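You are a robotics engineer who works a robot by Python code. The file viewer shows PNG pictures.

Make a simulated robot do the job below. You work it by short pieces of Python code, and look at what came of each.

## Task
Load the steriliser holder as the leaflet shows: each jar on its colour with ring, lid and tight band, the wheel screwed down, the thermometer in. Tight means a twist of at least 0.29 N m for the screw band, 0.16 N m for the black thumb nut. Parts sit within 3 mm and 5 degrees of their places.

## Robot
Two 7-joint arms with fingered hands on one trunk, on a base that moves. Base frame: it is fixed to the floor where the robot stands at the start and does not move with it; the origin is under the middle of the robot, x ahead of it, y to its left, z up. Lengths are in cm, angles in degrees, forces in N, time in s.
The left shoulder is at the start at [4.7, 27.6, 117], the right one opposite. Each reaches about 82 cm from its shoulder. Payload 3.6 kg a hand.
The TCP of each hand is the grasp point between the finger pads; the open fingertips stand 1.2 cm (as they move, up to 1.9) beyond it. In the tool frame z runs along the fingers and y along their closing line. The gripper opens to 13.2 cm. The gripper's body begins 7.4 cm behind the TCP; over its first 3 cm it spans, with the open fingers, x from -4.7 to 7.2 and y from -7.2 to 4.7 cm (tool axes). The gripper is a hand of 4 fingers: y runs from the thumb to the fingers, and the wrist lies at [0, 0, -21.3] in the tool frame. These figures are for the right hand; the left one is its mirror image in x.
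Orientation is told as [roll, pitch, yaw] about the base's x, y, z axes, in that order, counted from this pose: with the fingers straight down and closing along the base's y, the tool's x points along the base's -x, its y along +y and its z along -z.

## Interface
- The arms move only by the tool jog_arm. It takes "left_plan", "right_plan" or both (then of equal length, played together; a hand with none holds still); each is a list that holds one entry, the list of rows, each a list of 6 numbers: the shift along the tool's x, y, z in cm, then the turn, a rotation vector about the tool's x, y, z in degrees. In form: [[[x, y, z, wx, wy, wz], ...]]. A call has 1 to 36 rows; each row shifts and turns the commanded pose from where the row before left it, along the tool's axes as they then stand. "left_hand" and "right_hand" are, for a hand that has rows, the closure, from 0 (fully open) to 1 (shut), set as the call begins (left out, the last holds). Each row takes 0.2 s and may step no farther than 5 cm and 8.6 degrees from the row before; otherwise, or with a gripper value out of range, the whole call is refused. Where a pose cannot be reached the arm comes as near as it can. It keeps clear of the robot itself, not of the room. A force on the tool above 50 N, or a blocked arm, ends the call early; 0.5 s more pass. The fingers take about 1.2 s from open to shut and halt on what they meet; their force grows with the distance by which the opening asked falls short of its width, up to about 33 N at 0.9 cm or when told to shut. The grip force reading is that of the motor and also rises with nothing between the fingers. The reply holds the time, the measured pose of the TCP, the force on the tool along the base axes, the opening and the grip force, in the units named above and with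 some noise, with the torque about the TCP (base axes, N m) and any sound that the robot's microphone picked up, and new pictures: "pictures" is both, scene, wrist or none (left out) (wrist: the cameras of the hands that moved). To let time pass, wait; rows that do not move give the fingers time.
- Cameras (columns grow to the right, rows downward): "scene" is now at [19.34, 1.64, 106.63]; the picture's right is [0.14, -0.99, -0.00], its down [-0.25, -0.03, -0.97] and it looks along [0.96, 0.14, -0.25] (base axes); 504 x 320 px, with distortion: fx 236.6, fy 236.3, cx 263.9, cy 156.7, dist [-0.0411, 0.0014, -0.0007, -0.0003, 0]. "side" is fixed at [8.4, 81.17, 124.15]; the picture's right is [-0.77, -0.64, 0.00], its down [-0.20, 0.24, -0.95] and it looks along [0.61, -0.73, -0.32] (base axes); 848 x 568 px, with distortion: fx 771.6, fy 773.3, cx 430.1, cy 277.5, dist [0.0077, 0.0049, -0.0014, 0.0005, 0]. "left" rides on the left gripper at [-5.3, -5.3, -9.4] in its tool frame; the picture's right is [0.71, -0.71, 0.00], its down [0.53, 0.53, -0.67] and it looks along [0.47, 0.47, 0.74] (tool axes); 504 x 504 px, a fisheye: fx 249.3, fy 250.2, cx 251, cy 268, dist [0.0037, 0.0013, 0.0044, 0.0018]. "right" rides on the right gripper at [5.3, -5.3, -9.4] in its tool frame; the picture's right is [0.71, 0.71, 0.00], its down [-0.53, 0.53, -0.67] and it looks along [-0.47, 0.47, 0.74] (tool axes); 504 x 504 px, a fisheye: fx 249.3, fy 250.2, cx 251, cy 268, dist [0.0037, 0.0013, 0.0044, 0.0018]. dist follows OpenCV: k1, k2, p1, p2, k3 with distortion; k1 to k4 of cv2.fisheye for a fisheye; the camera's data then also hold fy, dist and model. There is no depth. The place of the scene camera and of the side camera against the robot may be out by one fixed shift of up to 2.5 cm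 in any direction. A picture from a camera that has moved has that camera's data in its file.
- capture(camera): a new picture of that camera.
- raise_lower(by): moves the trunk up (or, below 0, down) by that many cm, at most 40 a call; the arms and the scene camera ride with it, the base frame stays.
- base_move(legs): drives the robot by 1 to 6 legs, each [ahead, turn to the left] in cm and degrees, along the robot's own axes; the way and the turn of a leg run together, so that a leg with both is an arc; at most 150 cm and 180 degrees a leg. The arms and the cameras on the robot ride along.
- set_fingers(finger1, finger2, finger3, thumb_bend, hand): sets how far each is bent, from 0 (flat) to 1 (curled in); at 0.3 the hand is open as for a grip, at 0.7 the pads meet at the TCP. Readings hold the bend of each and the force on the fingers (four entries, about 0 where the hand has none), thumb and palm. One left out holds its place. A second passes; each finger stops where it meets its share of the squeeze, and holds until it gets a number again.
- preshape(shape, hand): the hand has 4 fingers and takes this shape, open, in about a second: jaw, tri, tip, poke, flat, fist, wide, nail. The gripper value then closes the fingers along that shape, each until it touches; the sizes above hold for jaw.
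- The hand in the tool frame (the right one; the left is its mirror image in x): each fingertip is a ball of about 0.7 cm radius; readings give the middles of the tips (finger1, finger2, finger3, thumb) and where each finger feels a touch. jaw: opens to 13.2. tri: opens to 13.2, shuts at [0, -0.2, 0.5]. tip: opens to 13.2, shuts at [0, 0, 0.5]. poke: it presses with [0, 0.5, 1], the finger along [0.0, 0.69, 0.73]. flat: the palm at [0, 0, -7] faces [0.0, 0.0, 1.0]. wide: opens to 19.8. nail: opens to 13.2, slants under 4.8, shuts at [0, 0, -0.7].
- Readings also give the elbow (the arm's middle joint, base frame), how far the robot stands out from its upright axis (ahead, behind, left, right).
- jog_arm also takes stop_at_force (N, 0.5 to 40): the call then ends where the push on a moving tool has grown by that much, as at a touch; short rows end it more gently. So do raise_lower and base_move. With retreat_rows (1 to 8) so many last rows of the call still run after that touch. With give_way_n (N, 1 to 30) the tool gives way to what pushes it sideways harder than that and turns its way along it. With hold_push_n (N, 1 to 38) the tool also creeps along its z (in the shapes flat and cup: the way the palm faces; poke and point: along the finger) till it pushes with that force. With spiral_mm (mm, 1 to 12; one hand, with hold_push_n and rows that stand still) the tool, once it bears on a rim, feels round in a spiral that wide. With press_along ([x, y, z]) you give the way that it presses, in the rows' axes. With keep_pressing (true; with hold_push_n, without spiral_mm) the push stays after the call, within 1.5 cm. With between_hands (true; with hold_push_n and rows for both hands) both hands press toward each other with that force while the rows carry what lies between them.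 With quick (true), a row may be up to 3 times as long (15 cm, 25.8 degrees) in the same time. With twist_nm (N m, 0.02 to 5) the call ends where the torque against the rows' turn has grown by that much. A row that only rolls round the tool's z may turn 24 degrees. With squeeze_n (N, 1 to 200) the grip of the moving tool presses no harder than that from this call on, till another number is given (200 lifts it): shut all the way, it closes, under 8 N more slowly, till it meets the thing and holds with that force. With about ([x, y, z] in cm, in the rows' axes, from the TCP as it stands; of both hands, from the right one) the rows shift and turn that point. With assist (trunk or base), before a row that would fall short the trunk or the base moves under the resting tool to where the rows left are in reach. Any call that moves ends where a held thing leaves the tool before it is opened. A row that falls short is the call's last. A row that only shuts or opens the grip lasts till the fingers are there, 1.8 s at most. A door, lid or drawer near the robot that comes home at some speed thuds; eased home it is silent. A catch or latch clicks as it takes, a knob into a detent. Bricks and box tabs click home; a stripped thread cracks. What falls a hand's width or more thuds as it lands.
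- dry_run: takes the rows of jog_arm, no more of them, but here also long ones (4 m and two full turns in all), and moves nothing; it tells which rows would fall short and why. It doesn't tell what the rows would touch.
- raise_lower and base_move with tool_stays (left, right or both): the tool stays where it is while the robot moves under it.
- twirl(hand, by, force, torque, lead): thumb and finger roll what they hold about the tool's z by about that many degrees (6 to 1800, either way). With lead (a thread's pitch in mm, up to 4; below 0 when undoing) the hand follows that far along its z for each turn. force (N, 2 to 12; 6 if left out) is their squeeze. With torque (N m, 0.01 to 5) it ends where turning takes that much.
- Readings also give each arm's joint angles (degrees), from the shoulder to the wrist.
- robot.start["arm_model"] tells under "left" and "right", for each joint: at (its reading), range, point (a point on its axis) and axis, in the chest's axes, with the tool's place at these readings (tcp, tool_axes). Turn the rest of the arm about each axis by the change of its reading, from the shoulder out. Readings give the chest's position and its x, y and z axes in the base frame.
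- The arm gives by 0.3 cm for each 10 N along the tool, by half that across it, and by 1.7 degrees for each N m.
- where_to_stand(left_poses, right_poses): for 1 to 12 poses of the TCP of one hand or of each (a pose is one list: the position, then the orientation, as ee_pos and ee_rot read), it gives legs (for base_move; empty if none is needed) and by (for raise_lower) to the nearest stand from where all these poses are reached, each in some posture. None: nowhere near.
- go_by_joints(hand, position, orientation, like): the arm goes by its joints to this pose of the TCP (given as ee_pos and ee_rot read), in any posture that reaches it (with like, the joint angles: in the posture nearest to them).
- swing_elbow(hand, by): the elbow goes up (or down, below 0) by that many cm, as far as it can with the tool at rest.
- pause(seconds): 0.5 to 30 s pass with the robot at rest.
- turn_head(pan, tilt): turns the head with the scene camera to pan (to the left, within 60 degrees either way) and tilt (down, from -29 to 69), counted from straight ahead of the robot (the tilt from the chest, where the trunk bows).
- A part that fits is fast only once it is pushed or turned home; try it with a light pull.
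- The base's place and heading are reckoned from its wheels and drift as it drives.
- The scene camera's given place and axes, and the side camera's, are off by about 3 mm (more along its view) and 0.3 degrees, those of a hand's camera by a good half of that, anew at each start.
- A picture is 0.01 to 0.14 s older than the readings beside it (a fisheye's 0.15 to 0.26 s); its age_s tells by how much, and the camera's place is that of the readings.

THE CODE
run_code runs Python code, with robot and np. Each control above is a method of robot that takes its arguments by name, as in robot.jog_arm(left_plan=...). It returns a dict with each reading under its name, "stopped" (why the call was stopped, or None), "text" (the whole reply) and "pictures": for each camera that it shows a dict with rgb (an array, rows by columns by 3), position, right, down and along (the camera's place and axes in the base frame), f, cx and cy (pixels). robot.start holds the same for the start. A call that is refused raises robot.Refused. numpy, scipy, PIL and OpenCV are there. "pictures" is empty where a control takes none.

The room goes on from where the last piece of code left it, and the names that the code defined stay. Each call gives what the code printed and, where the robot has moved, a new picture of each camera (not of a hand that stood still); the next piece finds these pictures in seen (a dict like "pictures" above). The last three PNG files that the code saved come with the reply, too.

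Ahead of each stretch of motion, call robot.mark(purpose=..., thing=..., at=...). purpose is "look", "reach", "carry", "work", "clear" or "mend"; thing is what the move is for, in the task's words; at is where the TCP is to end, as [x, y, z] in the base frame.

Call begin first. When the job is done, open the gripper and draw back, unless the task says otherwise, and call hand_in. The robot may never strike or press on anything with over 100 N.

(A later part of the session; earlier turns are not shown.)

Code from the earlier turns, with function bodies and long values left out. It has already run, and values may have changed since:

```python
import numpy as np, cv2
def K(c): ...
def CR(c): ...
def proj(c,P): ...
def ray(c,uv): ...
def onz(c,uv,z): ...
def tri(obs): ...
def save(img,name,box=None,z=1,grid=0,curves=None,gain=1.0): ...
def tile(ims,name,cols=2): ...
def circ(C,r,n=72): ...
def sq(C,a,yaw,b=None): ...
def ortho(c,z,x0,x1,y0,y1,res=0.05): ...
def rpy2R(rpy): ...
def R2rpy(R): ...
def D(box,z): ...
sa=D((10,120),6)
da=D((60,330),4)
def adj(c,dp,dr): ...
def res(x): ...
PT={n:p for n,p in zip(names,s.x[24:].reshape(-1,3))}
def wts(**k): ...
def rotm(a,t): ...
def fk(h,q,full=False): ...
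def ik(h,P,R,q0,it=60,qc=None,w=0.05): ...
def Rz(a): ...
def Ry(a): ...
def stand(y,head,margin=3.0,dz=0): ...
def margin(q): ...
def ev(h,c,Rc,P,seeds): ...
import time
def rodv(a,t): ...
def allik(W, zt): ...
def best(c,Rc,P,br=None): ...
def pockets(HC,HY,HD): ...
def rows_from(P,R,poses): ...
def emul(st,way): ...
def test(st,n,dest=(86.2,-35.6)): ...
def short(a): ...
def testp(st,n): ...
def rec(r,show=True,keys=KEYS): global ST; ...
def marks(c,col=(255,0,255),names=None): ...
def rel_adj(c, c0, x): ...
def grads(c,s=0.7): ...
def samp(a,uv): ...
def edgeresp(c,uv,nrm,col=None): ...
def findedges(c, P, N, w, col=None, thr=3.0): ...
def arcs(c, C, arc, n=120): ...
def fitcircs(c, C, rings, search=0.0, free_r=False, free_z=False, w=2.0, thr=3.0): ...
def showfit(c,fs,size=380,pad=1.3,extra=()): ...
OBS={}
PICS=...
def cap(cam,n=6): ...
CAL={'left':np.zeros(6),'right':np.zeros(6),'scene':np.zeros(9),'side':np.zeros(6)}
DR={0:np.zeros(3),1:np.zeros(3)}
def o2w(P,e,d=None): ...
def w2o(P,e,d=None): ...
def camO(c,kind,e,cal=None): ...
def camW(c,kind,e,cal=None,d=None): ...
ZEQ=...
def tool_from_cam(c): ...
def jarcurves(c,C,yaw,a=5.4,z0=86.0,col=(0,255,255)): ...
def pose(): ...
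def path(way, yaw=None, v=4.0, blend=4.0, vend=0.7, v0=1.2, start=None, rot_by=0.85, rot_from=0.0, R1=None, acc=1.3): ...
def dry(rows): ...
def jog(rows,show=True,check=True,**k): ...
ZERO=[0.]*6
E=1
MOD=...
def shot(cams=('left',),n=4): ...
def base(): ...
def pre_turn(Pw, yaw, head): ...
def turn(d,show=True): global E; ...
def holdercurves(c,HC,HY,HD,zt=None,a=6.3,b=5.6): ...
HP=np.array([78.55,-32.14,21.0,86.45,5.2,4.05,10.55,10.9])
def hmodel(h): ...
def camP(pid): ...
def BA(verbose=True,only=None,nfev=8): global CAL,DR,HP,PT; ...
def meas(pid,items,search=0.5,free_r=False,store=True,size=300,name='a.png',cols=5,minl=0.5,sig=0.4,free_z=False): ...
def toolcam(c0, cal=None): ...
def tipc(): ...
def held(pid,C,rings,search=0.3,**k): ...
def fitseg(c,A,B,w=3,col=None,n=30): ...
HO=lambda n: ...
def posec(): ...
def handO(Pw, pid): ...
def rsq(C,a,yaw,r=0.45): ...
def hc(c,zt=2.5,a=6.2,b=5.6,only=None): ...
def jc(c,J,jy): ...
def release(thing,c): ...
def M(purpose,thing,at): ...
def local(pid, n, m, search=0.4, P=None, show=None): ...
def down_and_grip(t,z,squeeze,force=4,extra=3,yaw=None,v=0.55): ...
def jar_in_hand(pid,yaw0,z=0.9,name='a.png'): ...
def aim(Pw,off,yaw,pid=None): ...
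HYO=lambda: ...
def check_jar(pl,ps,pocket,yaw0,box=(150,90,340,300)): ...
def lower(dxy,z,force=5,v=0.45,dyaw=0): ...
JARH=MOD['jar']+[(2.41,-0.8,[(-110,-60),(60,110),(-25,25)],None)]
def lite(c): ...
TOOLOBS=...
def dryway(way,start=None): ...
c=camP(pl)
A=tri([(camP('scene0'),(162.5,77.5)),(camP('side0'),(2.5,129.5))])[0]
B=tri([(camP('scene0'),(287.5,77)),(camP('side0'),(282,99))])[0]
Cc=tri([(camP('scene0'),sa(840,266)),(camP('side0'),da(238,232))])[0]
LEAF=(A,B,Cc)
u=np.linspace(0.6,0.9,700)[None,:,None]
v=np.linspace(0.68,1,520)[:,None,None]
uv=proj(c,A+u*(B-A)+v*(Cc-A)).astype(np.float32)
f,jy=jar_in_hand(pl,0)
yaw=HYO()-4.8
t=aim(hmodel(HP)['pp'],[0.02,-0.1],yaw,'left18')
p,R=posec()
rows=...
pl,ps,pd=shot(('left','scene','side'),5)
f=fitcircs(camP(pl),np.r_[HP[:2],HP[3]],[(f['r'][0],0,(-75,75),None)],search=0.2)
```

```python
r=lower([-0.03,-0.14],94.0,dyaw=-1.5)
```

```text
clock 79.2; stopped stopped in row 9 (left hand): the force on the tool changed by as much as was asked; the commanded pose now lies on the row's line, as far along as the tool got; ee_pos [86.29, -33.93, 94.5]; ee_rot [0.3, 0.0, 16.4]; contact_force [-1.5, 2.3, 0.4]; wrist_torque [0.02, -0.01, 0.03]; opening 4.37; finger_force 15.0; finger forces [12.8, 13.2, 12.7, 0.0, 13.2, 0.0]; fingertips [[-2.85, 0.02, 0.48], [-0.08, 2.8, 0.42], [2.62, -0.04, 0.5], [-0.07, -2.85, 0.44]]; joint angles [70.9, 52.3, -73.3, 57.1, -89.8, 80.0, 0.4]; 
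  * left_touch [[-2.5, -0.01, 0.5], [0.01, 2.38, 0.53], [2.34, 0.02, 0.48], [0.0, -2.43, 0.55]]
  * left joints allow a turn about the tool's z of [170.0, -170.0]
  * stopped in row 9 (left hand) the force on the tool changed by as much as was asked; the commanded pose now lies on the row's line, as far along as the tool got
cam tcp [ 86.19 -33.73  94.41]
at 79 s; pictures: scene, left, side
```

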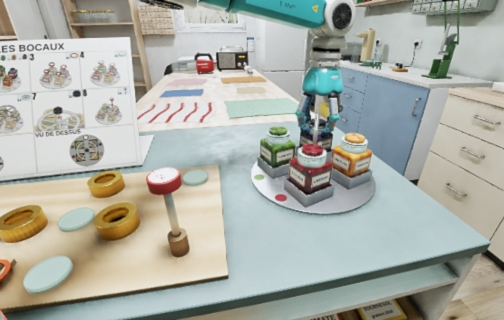

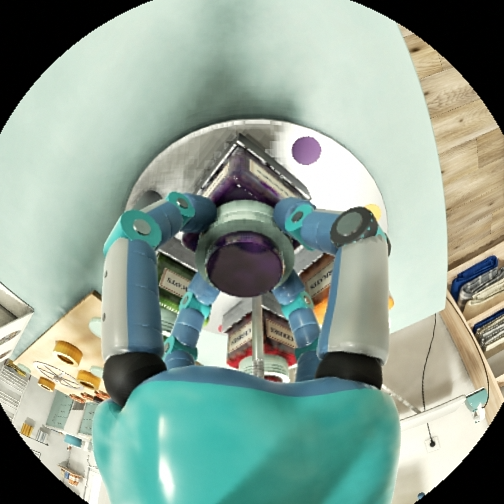

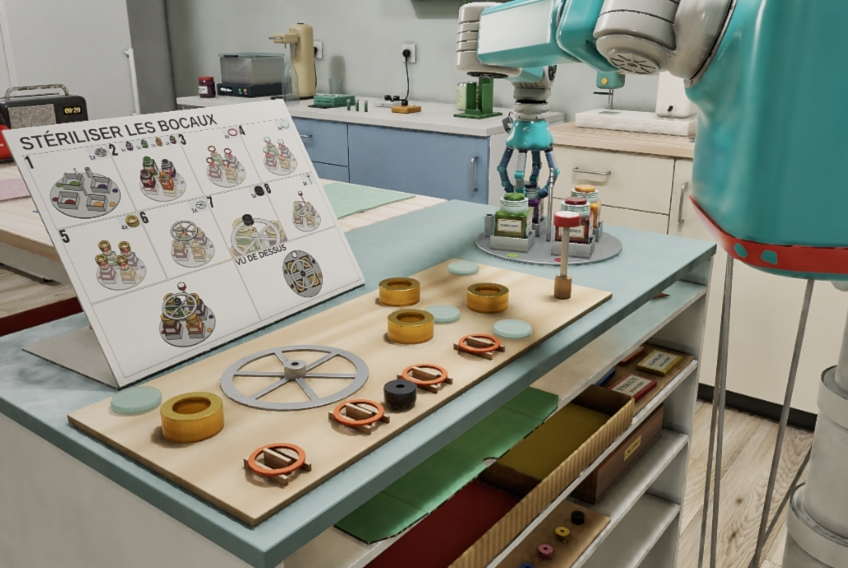

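```python
def emul2(head,way,piv=5.0,start=None):
    b=base(); pv=b[:2]+piv*np.array([np.cos(np.radians(b[2])),np.sin(np.radians(b[2]))]); d=head-b[2]; B=np.r_[pv,0]
    w2=[list(Rz(-d)@(np.array(w[:3],float)-B)+B)+[w[3]-d] for w in way]
    return dryway(w2,start)
JO={n:w2o(np.r_[hmodel(HP)['p'+n],95.5],E) for n in 'grop'}
RO={n:w2o(PT[n],E) for n in ['r1','r2','r3','r4','l1','l2','l3','l4','bA','bB','bC','bD','hub','nut','therm']}
print(RO)
t0=time.time()
for head in [-36,-42,-48]:
    print('head',head)
    for n in ['r1','r2','r3','r4','l3','nut']:
        p=RO[n]; way=[[78,-20,104,20],[68,min(p[1],15)-8,100,10],[p[0],p[1],92,4],[p[0],p[1],87.8,4],[p[0],p[1],92,4],[68,min(p[1],15)-8,100,10],[*JO['r'][:2],101,22],[*JO['r'][:2],95,22]]
        print('  ',n,short(emul2(head,way)))
    for n in 'gop':
        print('  jar',n,short(emul2(head,[[78,-20,104,20],[*JO[n][:2],102,22],[*JO[n][:2],95,22]])))
print(time.time()-t0)
```

```text
{'r1': array([56.65, 46.8 , 87.51]), 'r2': array([57.48, 36.25, 87.51]), 'r3': array([58.2 , 25.7 , 87.52]), 'r4': array([59.03, 15.17, 87.5 ]), 'l1': array([76.87, 48.86, 87.11]), 'l2': array([69.21, 10.02, 87.12]), 'l3': array([59.29,  8.12, 87.12]), 'l4': array([79.41, -7.04, 87.12]), 'bA': array([68.34, 47.68, 88.89]), 'bB': array([68.2 , 17.18, 88.88]), 'bC': array([77.95,  8.9 , 88.89]), 'bD': array([67.3 ,  2.72, 88.88]), 'hub': array([69.82, 34.04, 88.01]), 'nut': array([56.95, 30.94, 88.38]), 'therm': array([61.62, -7.29, 98.4 ])}
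head -36
   r1 ok
   r2 ok
   r3 ok
   r4 row 7, 8 joint 1, 2 at it 21.0
   l3 row 3, 5 joint 4 at its e 1.3
   nut ok
  jar g ok
  jar o row 2, 3 the arm is stret 0.8
  jar p row 2, 3 the arm is stret 4.1
head -42
   r1 row 4, 7, 8 joint 3 at its e 2.8
   r2 ok
   r3 ok
   r4 row 3, 5, 6, 7, 8 joint 1, 4 at it 4.9
   l3 row 3, 4, 5, 6 joint 4 at its e 6.8
   nut ok
  jar g ok
  jar o ok
  jar p row 2, 3 the arm is stret 1.1
head -48
   r1 ok
   r2 row 7, 8 joint 1, 2 at it 11.0
   r3 row 3, 6, 7, 8 joint 1, 4 at it 16.5
   r4 row 3, 4, 5, 6, 7, 8 joint 1, 4 at it 10.5
   l3 row 3, 4, 5, 6, 7, 8 joint 1, 4 at it 8.3
   nut row 3, 6, 7, 8 joint 1, 4 at it 20.7
  jar g ok
  jar o ok
  jar p ok
27.28163170814514
at 79 s; pictures: scene, side
```

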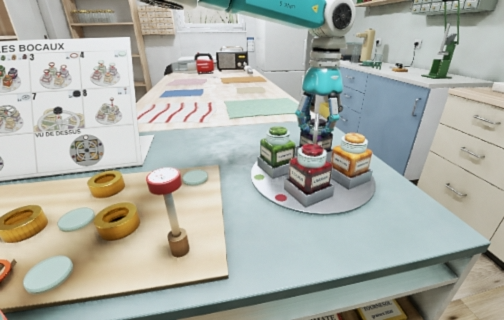

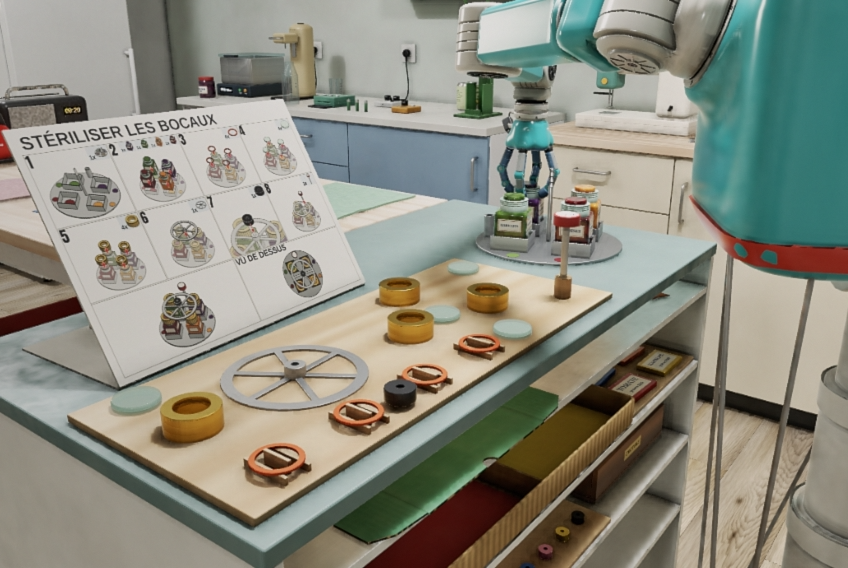

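```python
for head in [-31,-33,-35]:
    print('head',head)
    for n,j in [('r4','r'),('r4','g'),('r3','g'),('l3','r')]:
        p=RO[n]; way=[[86,-33,103,16],[p[0]+1,p[1]-1,96,4],[p[0],p[1],87.6,4],[p[0]+0.3,p[1],91,4],[67,0,99,10],[*JO[j][:2],101,22],[*JO[j][:2],95,22]]
        b=base(); pv=np.r_[b[:2]+5*np.array([np.cos(np.radians(b[2])),np.sin(np.radians(b[2]))]),0]; w0=Rz(head-b[2])@(np.array(way[0][:3])-pv)+pv; way[0]=[*w0,16+head-b[2]]
        print('  ',n,j,short(emul2(head,way)))
```

```text
head -31
   r4 r ok
   r4 g ok
   r3 g ok
   l3 r ok
head -33
   r4 r ok
   r4 g ok
   r3 g ok
   l3 r ok
head -35
   r4 r row 6, 7 joint 1, 2 at it 22.3
   r4 g row 6, 7 joint 1, 2 at it 21.8
   r3 g ok
   l3 r row 2 joint 4 at its e 2.0
at 79 s; pictures: scene, side
```

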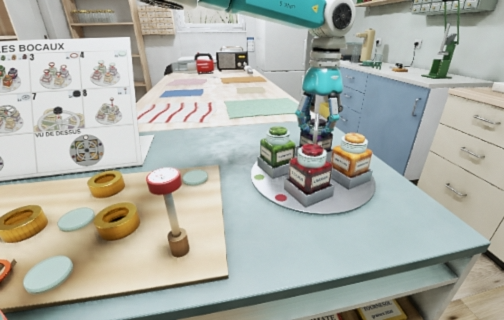

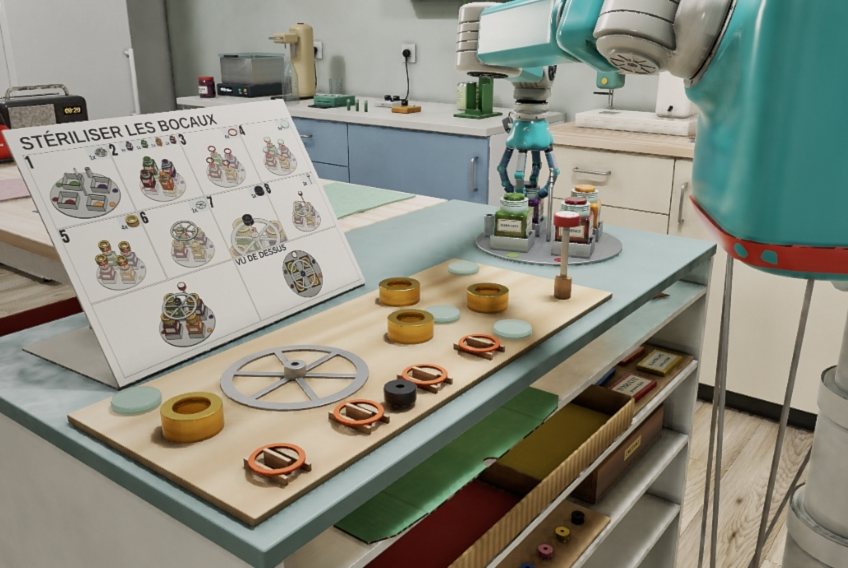

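```python
r=release('purple jar',0.47)
if max(r['left_finger forces'])<0.5:
    p,R=posec()
    M('clear','purple jar',[p[0]-2.5,p[1]+3,103.5])
    rows=path([[p[0],p[1],102.5],[p[0]-2.5,p[1]+3,103.5]],yaw=10,v=2.2,v0=0.7,vend=0.8,start=(p,R),blend=2.5,acc=0.6,rot_from=0.6,rot_by=1)
    r=jog(rows)
    PH=shot()
    M('reach','ring',[*RO['r4'][:2],87.8])
    r=turn(-32-base()[2])
```

```text
opened 80.5 6.93 [0.0, 0.0, 0.0, 0.0, 0.1, 0.1] [-0.7, 0.0, 0.2] [[-4.24, 0.05, 0.53], [0.04, 4.18, 0.52], [4.07, -0.02, 0.51], [-0.01, -4.14, 0.44]]
clock 82.4; stopped None; ee_pos [83.74, -30.85, 103.57]; ee_rot [0.1, 0.3, 10.1]; contact_force [0.4, 0.3, 0.1]; wrist_torque [-0.02, -0.01, -0.05]; opening 6.98; finger_force 0.1; finger forces [0.1, 0.0, 0.0, 0.0, 0.0, 0.0]; fingertips [[-4.24, 0.05, 0.53], [0.04, 4.18, 0.52], [4.07, -0.02, 0.51], [0.07, -4.2, 0.46]]; joint angles [75.6, 64.2, -70.4, 75.8, -86.5, 87.9, 2.9]; 
  * left joints allow a turn about the tool's z of [170.0, -170.0]
clock 89.9; stopped None; ee_pos [86.48, -5.61, 103.6]; ee_rot [0.1, 0.2, 34.2]; contact_force [0.2, 0.2, -0.6]; wrist_torque [-0.02, 0.0, 0.02]; opening 6.98; finger_force 0.0; finger forces [0.0, 0.0, 0.0, 0.1, 0.0, 0.0]; fingertips [[-4.24, 0.05, 0.53], [0.04, 4.18, 0.52], [4.07, -0.02, 0.51], [0.07, -4.2, 0.46]]; joint angles [75.6, 64.3, -70.4, 75.9, -86.4, 88.0, 2.9]; 
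base [ 20.14 -10.71 -31.7 ]
at 90 s; pictures: scene, right, left, side
```

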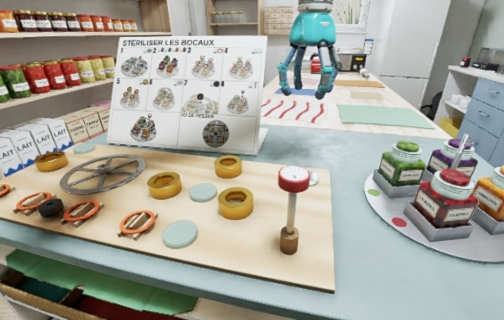

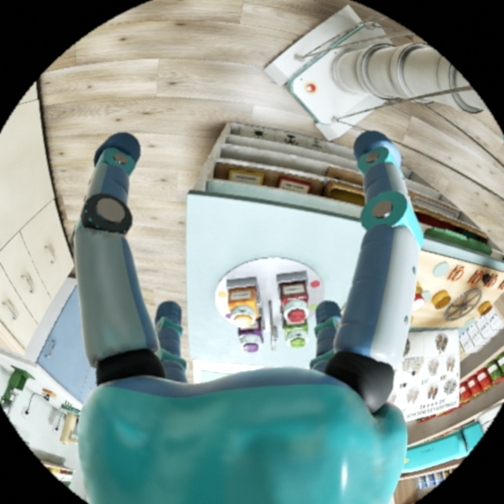

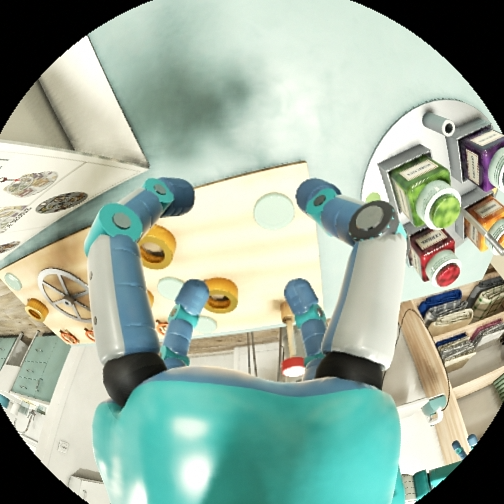

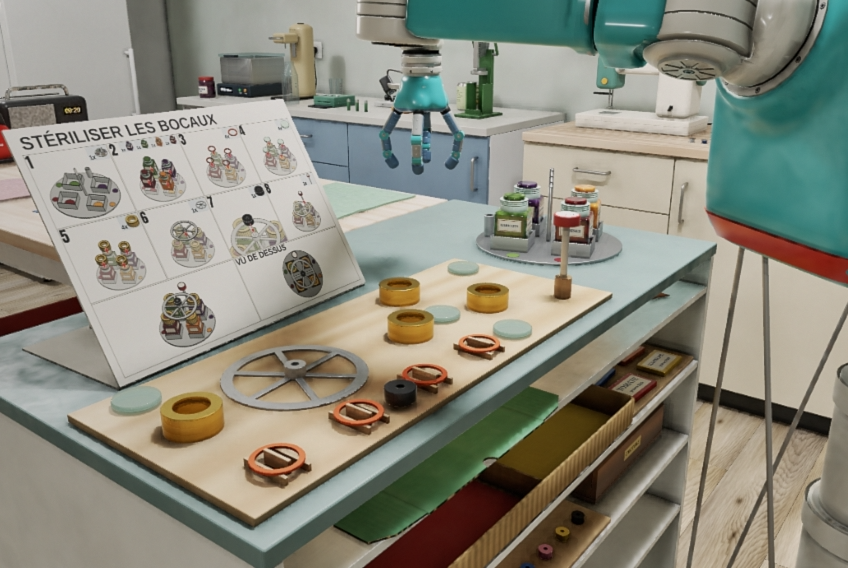

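```python
for n in 'grop': PT.setdefault('J'+n,np.r_[hmodel(HP)['p'+n],95.3])
PT['Jo']=np.r_[hmodel(HP)['po'],95.3]; ZEQ.append(['Jo','Jr','Jg','Jp'])
def reloc(pids,items,search=1.5):
    # coarse common shift first, then single fits
    global DR
    for pid,it in zip(pids,items):
        c=camP(pid); ds=[]
        for n,m in it:
            f=fitcircs(c,PT[n],MOD[m],search=search); ds.append(np.r_[f['C'][:2]-PT[n][:2],f['inl']])
        ds=np.array(ds); med=np.median(ds[:,:2],0); print(pid,np.round(ds,2).tolist())
        meas(pid,[(n,m,PT[n]+np.r_[d[:2] if np.linalg.norm(d[:2]-med)<0.7 else med,0]) for (n,m),d in zip(it,ds)],search=0.25,name='%s.png'%pid[:2],size=220,cols=7,minl=0.6)
pl,ps=shot(('left','scene'),5)
reloc([ps,pl],[[('bB','band'),('bC','band'),('bD','band'),('bA','band'),('dr','dot'),('dg','dot')],[('tube','tube'),('Jg','jar'),('Jr','jar'),('bA','band'),('bC','band'),('bD','band')]])
BA(only=[pl,ps])
```

```text
scene23 [[-0.14, 0.05, 0.88], [-0.1, 0.06, 0.99], [-0.17, 0.07, 0.89], [-0.1, -0.09, 0.68], [-0.37, 0.03, 1.0], [-0.37, 0.02, 1.0]]
bB [68.4  16.39 88.88] d [0. 0.]  inl 0.88 rms 0.17
bC [78.    7.9  88.89] d [0. 0.]  inl 0.99 rms 0.19
bD [67.15  1.97 88.88] d [0. 0.]  inl 0.89 rms 0.19
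bA [69.25 46.71 88.89] d [-0.01 -0.03]  inl 0.70 rms 0.32
dr [ 70.87 -23.75  86.29] d [0. 0.]  inl 1.00 rms 0.11
dg [ 78.31 -20.85  86.3 ] d [0. 0.]  inl 1.00 rms 0.11
left23 [[-0.17, -0.44, 1.0], [-0.3, -0.43, 0.88], [-0.43, -0.58, 0.98], [0.01, 0.06, 0.86], [-0.11, -0.08, 0.84], [-0.15, -0.02, 0.85]]
tube [ 88.62 -28.5   90.18] d [-0. -0.]  inl 1.00 rms 0.12
Jg [ 81.38 -25.71  95.3 ] d [-0. -0.]  inl 0.87 rms 0.31
Jr [ 71.58 -29.63  95.3 ] d [-0. -0.]  inl 0.98 rms 0.13
bA [69.37 46.88 88.89] d [ 0. -0.]  inl 0.87 rms 0.23
bC [78.    7.76 88.89] d [0. 0.]  inl 0.83 rms 0.21
bD [67.17  1.88 88.88] d [-0.  0.]  inl 0.84 rms 0.20
CAL left [ 0.28 -0.37 -0.07 -0.05  0.14 -0.03] sd [0.03 0.03 0.09 0.06 0.06 0.06] it 6
DR [-0.11  0.08 -1.04] HP [ 78.75 -32.01  21.33  86.3    5.19   4.    10.38  10.79] sd z 0.08
scene23 rms 0.21 [ 0.04 -0.04  0.01 -0.01 -0.02 -0.02] {}
left23 rms 0.41 [-0.04  0.04 -0.08  0.02  0.   -0.01] {}
at 90 s; pictures: sc.png, le.png
```

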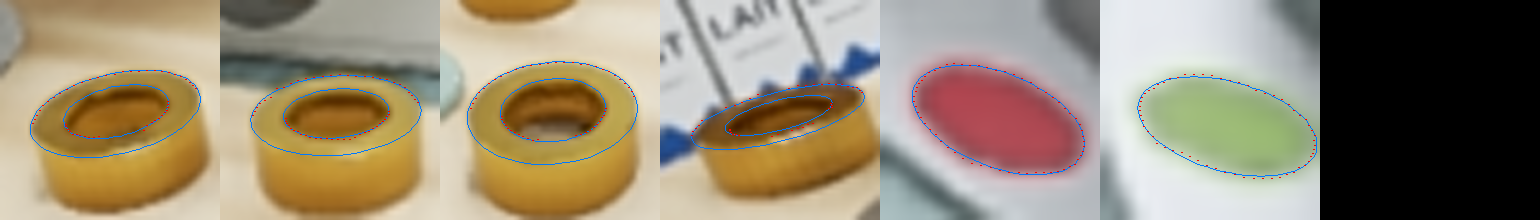

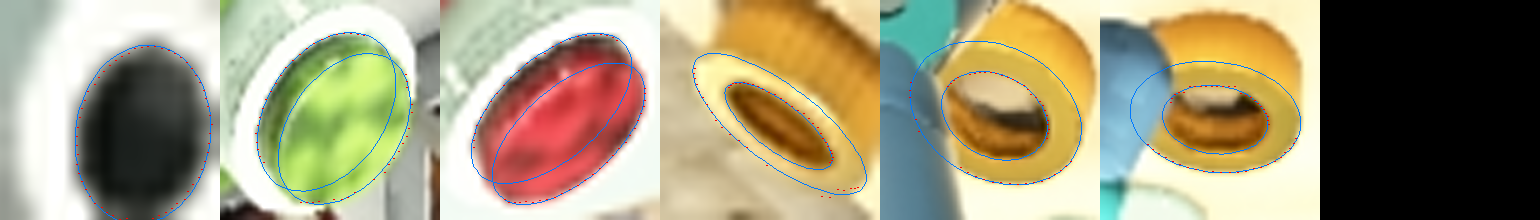

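```python
def tail(rows,d=1.2,n=4):
    # ends a path with a slow straight descent
    w=np.array([1.35,1.1,0.9,0.65]) if n==4 else np.linspace(1.35,0.65,n); w=w/w.sum()*d
    return rows+[[0.,0.,float(x),0.,0.,0.] for x in w]
def goto(way,yaw,d=1.2,v=4.0,blend=4.0,acc=0.6,v0=0.7,rot_from=0.1,rot_by=0.9,**k):
    st=posec(); way=[list(w) for w in way]; way[-1][2]+=d
    rows=path(way,yaw=yaw,v=v,v0=v0,vend=0.45,start=st,blend=blend,acc=acc,rot_from=rot_from,rot_by=rot_by)
    if d>0: rows=tail(rows,d)
    r=jog(rows,**k); p,R=posec(); print('rows',len(rows),'cam tcp',p,R2rpy(R)); return r
t=w2o(PT['r4'],E); tj=w2o(PT['Jr'],E); print(t,tj)
a=dryway([[t[0]+2,t[1]-1.5,96,4.3],[t[0],t[1],87.6,4.3],[t[0]+0.3,t[1],91,4.3],[68,0,99,10],[tj[0],tj[1],101,22],[tj[0],tj[1],95,22]]); print(a)
if not a:
    M('reach','ring',[t[0],t[1],87.8])
    r=goto([[t[0]+2,t[1]-1.5,96],[t[0],t[1],93],[t[0],t[1],90.0]],4.3,left_hand=0.54)
```

```text
[58.99 15.16 87.52] [ 72.57 -28.31  95.48]
None
clock 94.4; stopped None; ee_pos [58.95, 15.04, 89.96]; ee_rot [0.3, -0.3, 4.5]; contact_force [-0.6, 0.1, -0.6]; wrist_torque [0.01, 0.01, -0.03]; opening 6.02; finger_force 0.0; finger forces [0.0, 0.0, 0.1, 0.1, 0.0, 0.1]; fingertips [[-3.65, -0.07, 0.52], [0.01, 3.74, 0.55], [3.68, -0.03, 0.48], [-0.03, -3.76, 0.52]]; joint angles [-16.6, 101.3, -21.0, 141.4, -114.0, 58.3, -1.0]; 
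  * left joints allow a turn about the tool's z of [170.0, -200.0]
rows 19 cam tcp [58.92 15.12 89.99] [ 0.32 -0.16  4.48]
at 94 s; pictures: scene, left, side
```

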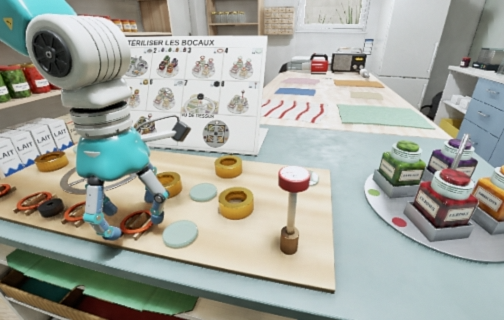

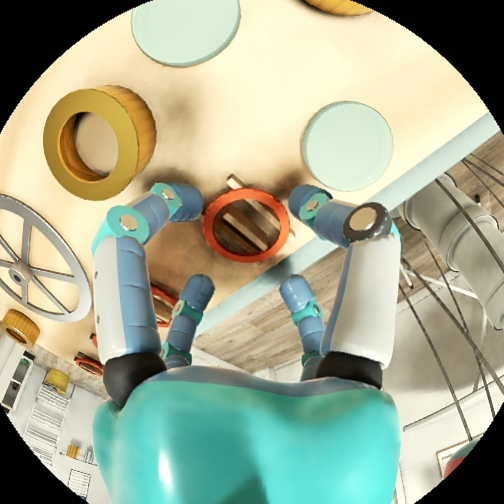

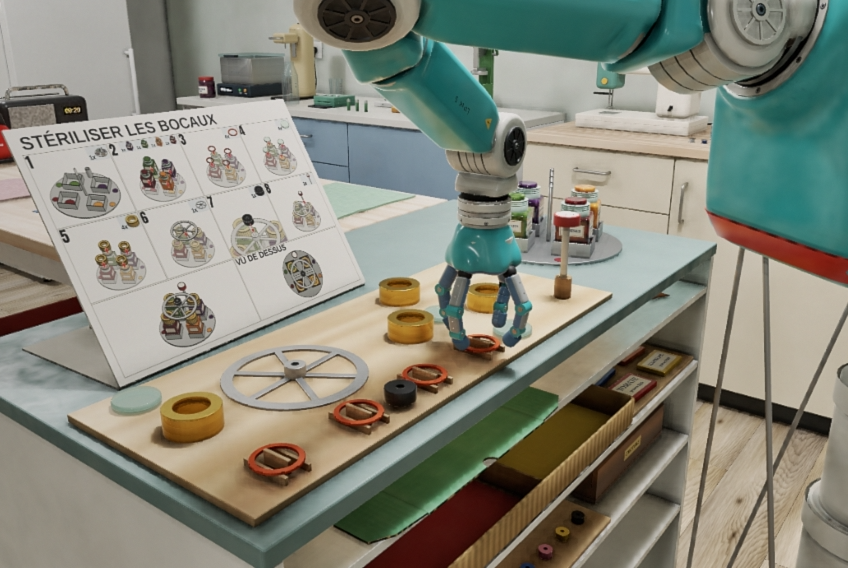

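```python
pl,ps,pd=shot(('left','scene','side'),6)
o=meas(pl,[('bB','band')],minl=0.6,name=None,sig=0.5); BA(only=[pl]); print(PT['r4'],PT['l3'],PT['bB'],PT['cFR'])
c=camP(pl); OR=(1,-0.3,-0.5)
rg=[(2.45,0,(100,260),None),(2.45,-0.3,(-80,80),None),(1.95,0,(-80,80),None),(1.95,-0.3,(100,260),None)]
f=fitcircs(c,PT['r4'],rg,search=0.3,free_r=True); print(f['C'],f['r'],f['inl'])
g=fitcircs(c,PT['l3'],[(2.45,-0.05,(100,260)),(2.45,-0.7,(-80,80))],search=0.3,free_r=True); print(g['C'],g['r'],g['inl'])
cd=camP(pd); h=fitcircs(cd,PT['r1'],rg,search=0.3,free_r=True); print(h['C'],h['r'],h['inl'])
tile([showfit(c,f,760,1.5),showfit(c,g,760,1.2),showfit(cd,h,760,1.3),save(cd,None,(100,375,170,425),10.8)],'a.png')
```

```text
bB [68.61 16.03 88.9 ] d [ 0.05 -0.31]  inl 0.99 rms 0.22
CAL left [ 0.28 -0.37 -0.02 -0.02  0.17 -0.04] sd [0.03 0.03 0.09 0.06 0.06 0.06] it 4
DR [-0.15  0.21 -1.04] HP [ 78.74 -31.96  21.36  86.27   5.19   3.99  10.38  10.78] sd z 0.08
left24 rms 0.35 [-0.02  0.09  0.05  0.02  0.    0.01] {}
[59.32 14.54 87.49] [59.43  7.49 87.11] [68.54 16.34 88.86] [ 56.94 -14.12  86.33]
[59.28 14.62 87.49] [2.41 2.47 1.94 1.93] 0.8379629629629629
[59.42  7.46 87.11] [2.48 2.43] 0.9444444444444444
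[57.7  46.15 87.49] [2.44 2.28 1.85 1.99] 0.8379629629629629
at 94 s; pictures: a.png
```

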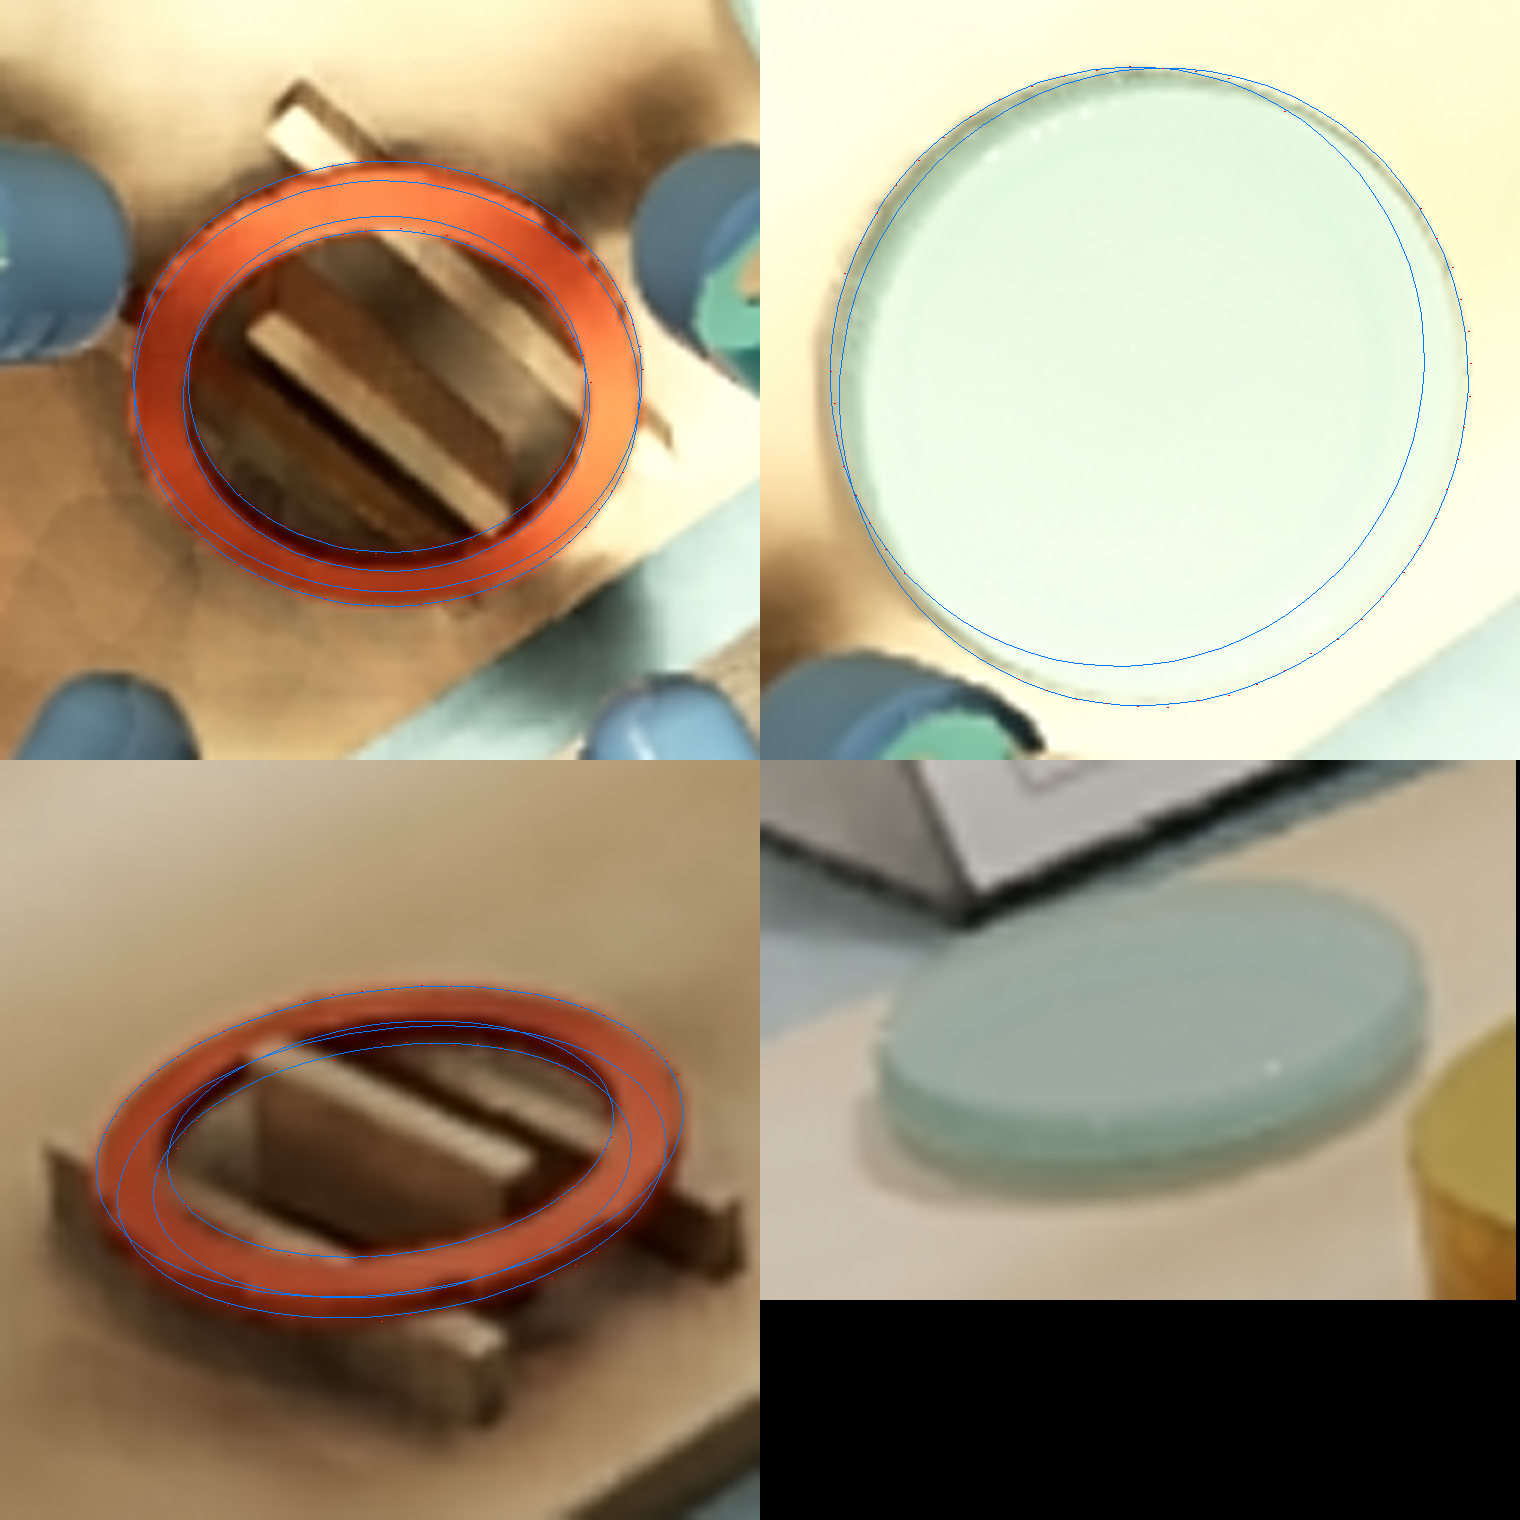

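```python
MOD['ring']=[(2.43,-0.02,(100,260),None),(2.45,-0.28,(-80,80),None),(1.94,-0.02,(-80,80),None),(1.93,-0.28,(100,260),None)]
MOD['lid']=[(2.45,-0.08,(100,260),None),(2.43,-0.68,(-80,80),None)]
f=local(pl,'r4','ring',search=0.2)
r=down_and_grip(f['C'],87.78,5,force=3,v=0.4)
pl,pd=shot(('left','side'),5)
def ring_in_hand(pid,z=-0.3,name='a.png',free_z=True):
    ct=toolcam(PICS[pid][0]); f=fitcircs(ct,np.r_[tipc(),z],MOD['ring'],search=0.3,free_z=free_z); print('tips',tipc(),'cam',f['C'],'inl %.2f rms %.2f'%(f['inl'],f['rms'])); return f,showfit(ct,f,700,1.4)
f,im=ring_in_hand(pl); u=proj(camP(pd),PT['r4']); tile([im,save(camP(pd),None,(u[0]-45,u[1]-50,u[0]+45,u[1]+30),8)],'a.png')
```

```text
local r4 [58.99 15.02 87.44] inl 0.83
clock 96.2; stopped stopped in row 6 (left hand): the force on the tool changed by as much as was asked; the commanded pose now lies on the row's line, as far along as the tool got; ee_pos [59.2, 15.0, 88.22]; ee_rot [-0.2, 0.0, 4.6]; contact_force [0.9, 0.1, 2.8]; wrist_torque [0.04, -0.07, -0.01]; opening 6.08; finger_force 0.0; finger forces [1.2, 1.1, 0.0, 0.0, 0.0, 0.0]; fingertips [[-3.65, -0.07, 0.52], [0.01, 3.74, 0.55], [3.68, -0.03, 0.48], [-0.03, -3.76, 0.52]]; joint angles [-15.3, 96.1, -23.2, 139.2, -116.8, 60.5, -2.7]; 
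  * left_touch [[-3.73, 0.11, 1.27], [-0.03, 3.69, 1.31], None, None]
  * left joints allow a turn about the tool's z of [170.0, -210.0]
  * stopped in row 6 (left hand) the force on the tool changed by as much as was asked; the commanded pose now lies on the row's line, as far along as the tool got
cam tcp [59.07 14.98 88.13]
tips [-0.02 -0.01] cam [ 0.06 -0.08 -0.27] inl 0.67 rms 0.33
at 96 s; pictures: scene, left, side, a.png
```

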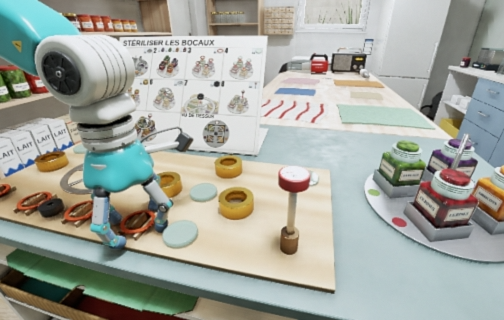

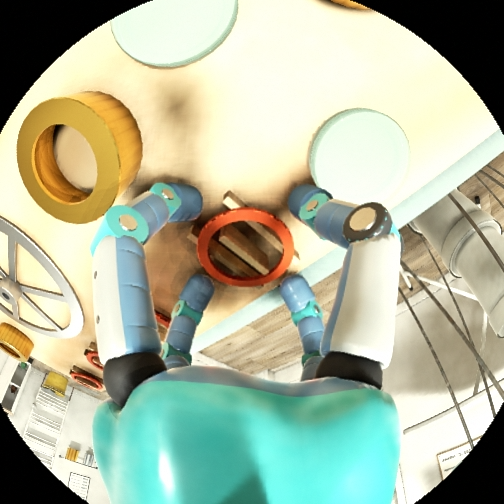

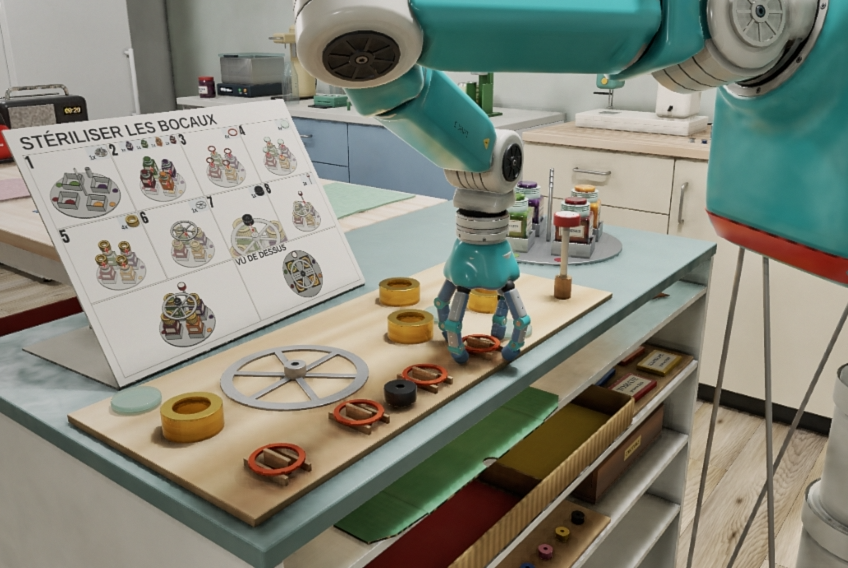

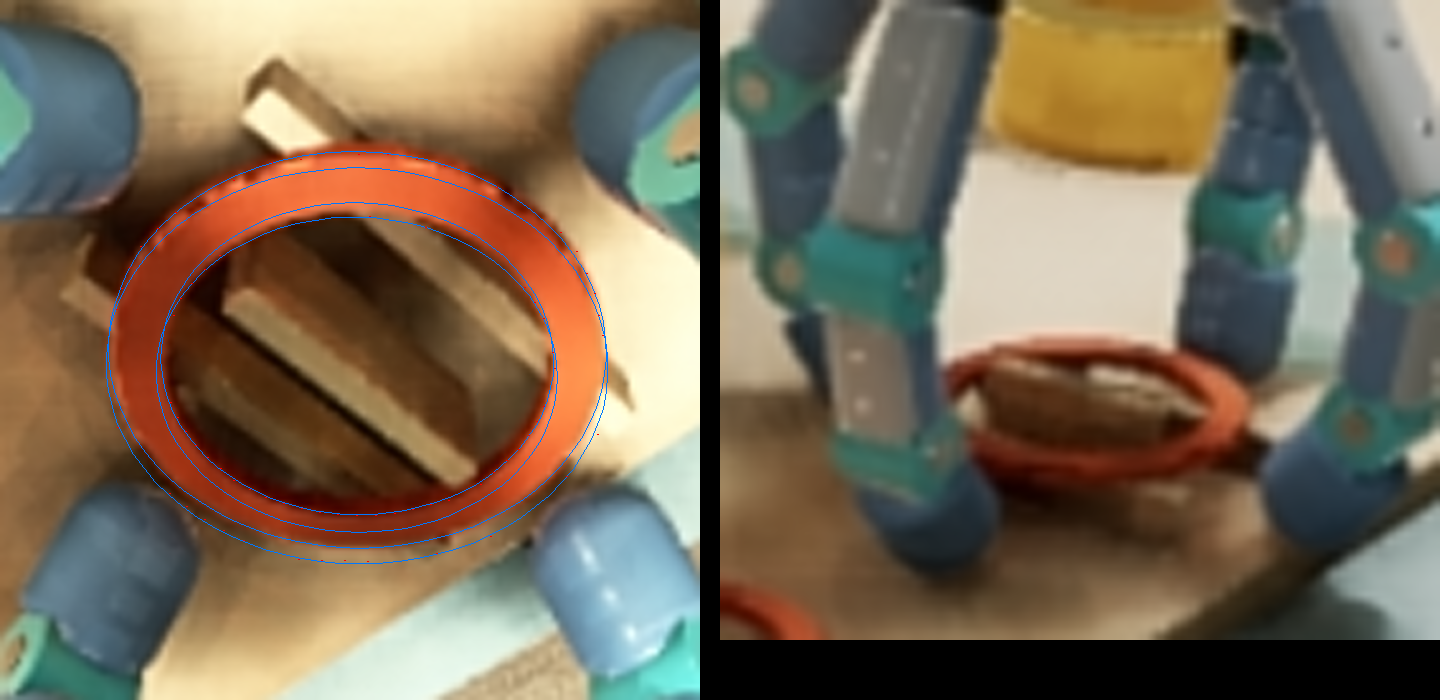

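```python
dz=86.87-PT['cFR'][2]; print(dz)
for n in PT: PT[n]=PT[n]+[0,0,dz]
HP[3]+=dz; ZFIX={'cFR':86.87,'cBR':86.87}
TOOLOBS=[(a,b-[0,0,dz],c_,d) for a,b,c_,d in TOOLOBS]
f20=fitcircs(toolcam(PICS['left20'][0]),[0.0,0.0,0.88],JARH,search=0.2); print(f20['C'])
TOOLOBS.append((lite(PICS['left20'][0]),np.array([-0.07,-0.03,-0.88-dz]),f20['uv'],1.0))
CAL['left']=CAL['left']+np.array([0,0.667*dz,-0.745*dz,0,0,0]); CAL['right']=CAL['right']+np.array([0,0.667*dz,-0.745*dz,0,0,0])*0.5; CAL['side'][2]+=dz; CAL['scene'][8]+=dz
o=meas('left24',[('r4','ring'),('l3','lid')],search=0.2,name=None)
o=meas(pl,[('r4','ring'),('l3','lid'),('bB','band')],search=0.25,name='a.png',size=450,cols=3)
BA(only=['left24',pl],nfev=10); print(CAL)
for n in ['cFR','r4','l3','bB','jr','Jr','rod','tube','therm','nut','hub']: print(n,PT[n])
f=local(pl,'r4','ring',search=0.15); print(posec()[0])
```

```text
0.5390218159901536
[-0.01 -0.01  0.88]
r4 [59.28 14.61 88.02] d [-0.04  0.07]  inl 0.85 rms 0.32
l3 [59.4   7.47 87.65] d [-0.03 -0.02]  inl 0.78 rms 0.42
r4 [59.35 14.49 88.02] d [ 0.02 -0.05]  inl 0.77 rms 0.31
l3 [59.42  7.23 87.65] d [-0.01 -0.26]  inl 0.63 rms 0.32
bB [68.61 16.19 89.4 ] d [ 0.07 -0.15]  inl 0.99 rms 0.34
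CAL left [ 0.26 -0.02 -0.32 -0.02  0.19 -0.05] sd [0.02 0.02 0.06 0.06 0.06 0.06] it 4
DR [-0.18  0.26 -1.02] HP [ 78.69 -31.86  21.39  86.75   5.19   3.99  10.37  10.77] sd z 0.05
left24 rms 0.39 [ 0.01  0.01  0.06  0.   -0.    0.01] {}
left25 rms 0.52 [-0.04  0.1  -0.03  0.02 -0.    0.  ] {}
{'left': array([ 0.26, -0.02, -0.32, -0.02,  0.19, -0.05]), 'right': array([ 0.37,  0.26,  0.06, -0.12,  0.3 , -0.13]), 'scene': array([-0.34, -0.09,  0.86, -0.21, -0.04, -0.23,  0.37,  0.42,  0.4 ]), 'side': array([ 1.28,  1.2 , -0.13, -0.  , -0.17, -0.01])}
cFR [ 56.88 -14.03  86.86]
r4 [59.28 14.63 88.  ]
l3 [59.38  7.49 87.62]
bB [68.48 16.36 89.35]
jr [70.49 -5.32 96.07]
Jr [ 72.04 -29.    95.91]
rod [ 78.69 -31.87  99.64]
tube [ 88.71 -27.93  90.65]
therm [61.38 -7.86 98.87]
nut [57.55 30.36 88.87]
hub [70.45 33.16 88.5 ]
local r4 [59.05 14.99 88.03] inl 0.69
[59.07 14.98 88.13]
at 96 s; pictures: a.png
```

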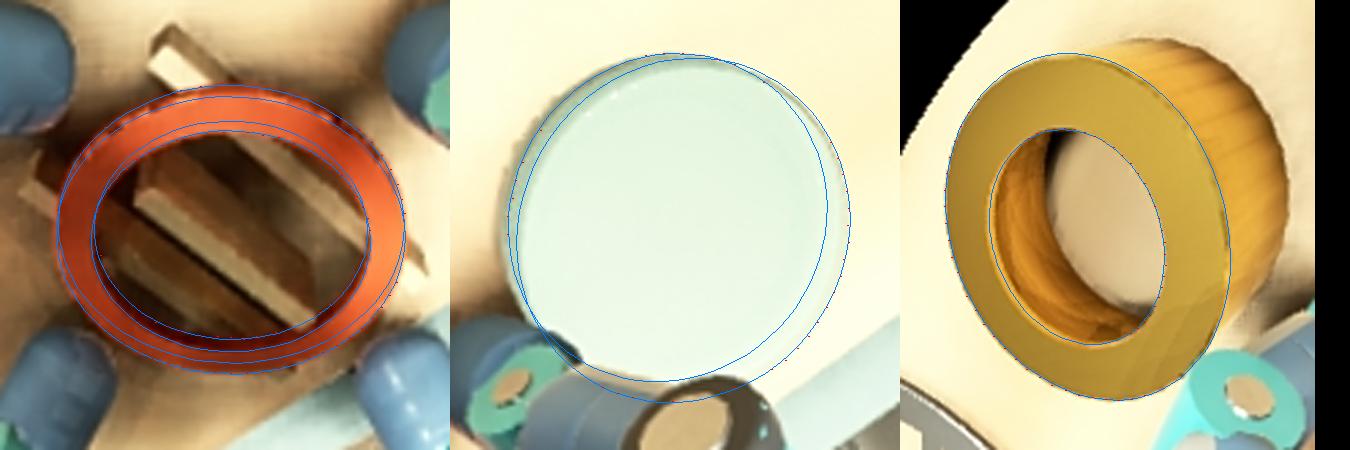

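```python
OBS[pl].pop('l3',None)
r=jog([[0,0,-0.2,0,0,0]]+[ZERO]*5,left_hand=1.0,squeeze_n=5)
pl,pd=shot(('left','side'),5); print(posec()[0])
f,im=ring_in_hand(pl); u=proj(camP(pd),PT['r4']); tile([im,save(camP(pd),None,(u[0]-45,u[1]-50,u[0]+45,u[1]+30),8)],'a.png')
```

```text
clock 97.7; stopped None; ee_pos [59.09, 14.89, 88.28]; ee_rot [-0.4, 0.1, 4.5]; contact_force [0.1, 0.4, 0.8]; wrist_torque [-0.03, -0.02, -0.01]; opening 4.49; finger_force 5.0; finger forces [4.3, 4.5, 4.0, 0.1, 3.8, 0.0]; fingertips [[-2.95, -0.02, 0.52], [0.0, 2.99, 0.52], [2.82, 0.06, 0.46], [0.02, -2.87, 0.52]]; joint angles [-15.3, 96.4, -23.1, 139.4, -116.4, 60.2, -2.7]; 
  * left_mean force [0.11, 0.05, 0.12]
  * left_touch [[-2.34, 0.05, 0.44], [-0.11, 2.54, 0.55], [2.36, 0.1, 0.53], [0.11, -2.36, 0.44]]
  * right_mean force [0.08, 0.0, -0.07]
  * left joints allow a turn about the tool's z of [170.0, -210.0]
[59.11 15.02 88.29]
tips [0.07 0.06] cam [-0.17  0.23 -0.28] inl 0.71 rms 0.29
at 98 s; pictures: scene, left, side, a.png
```

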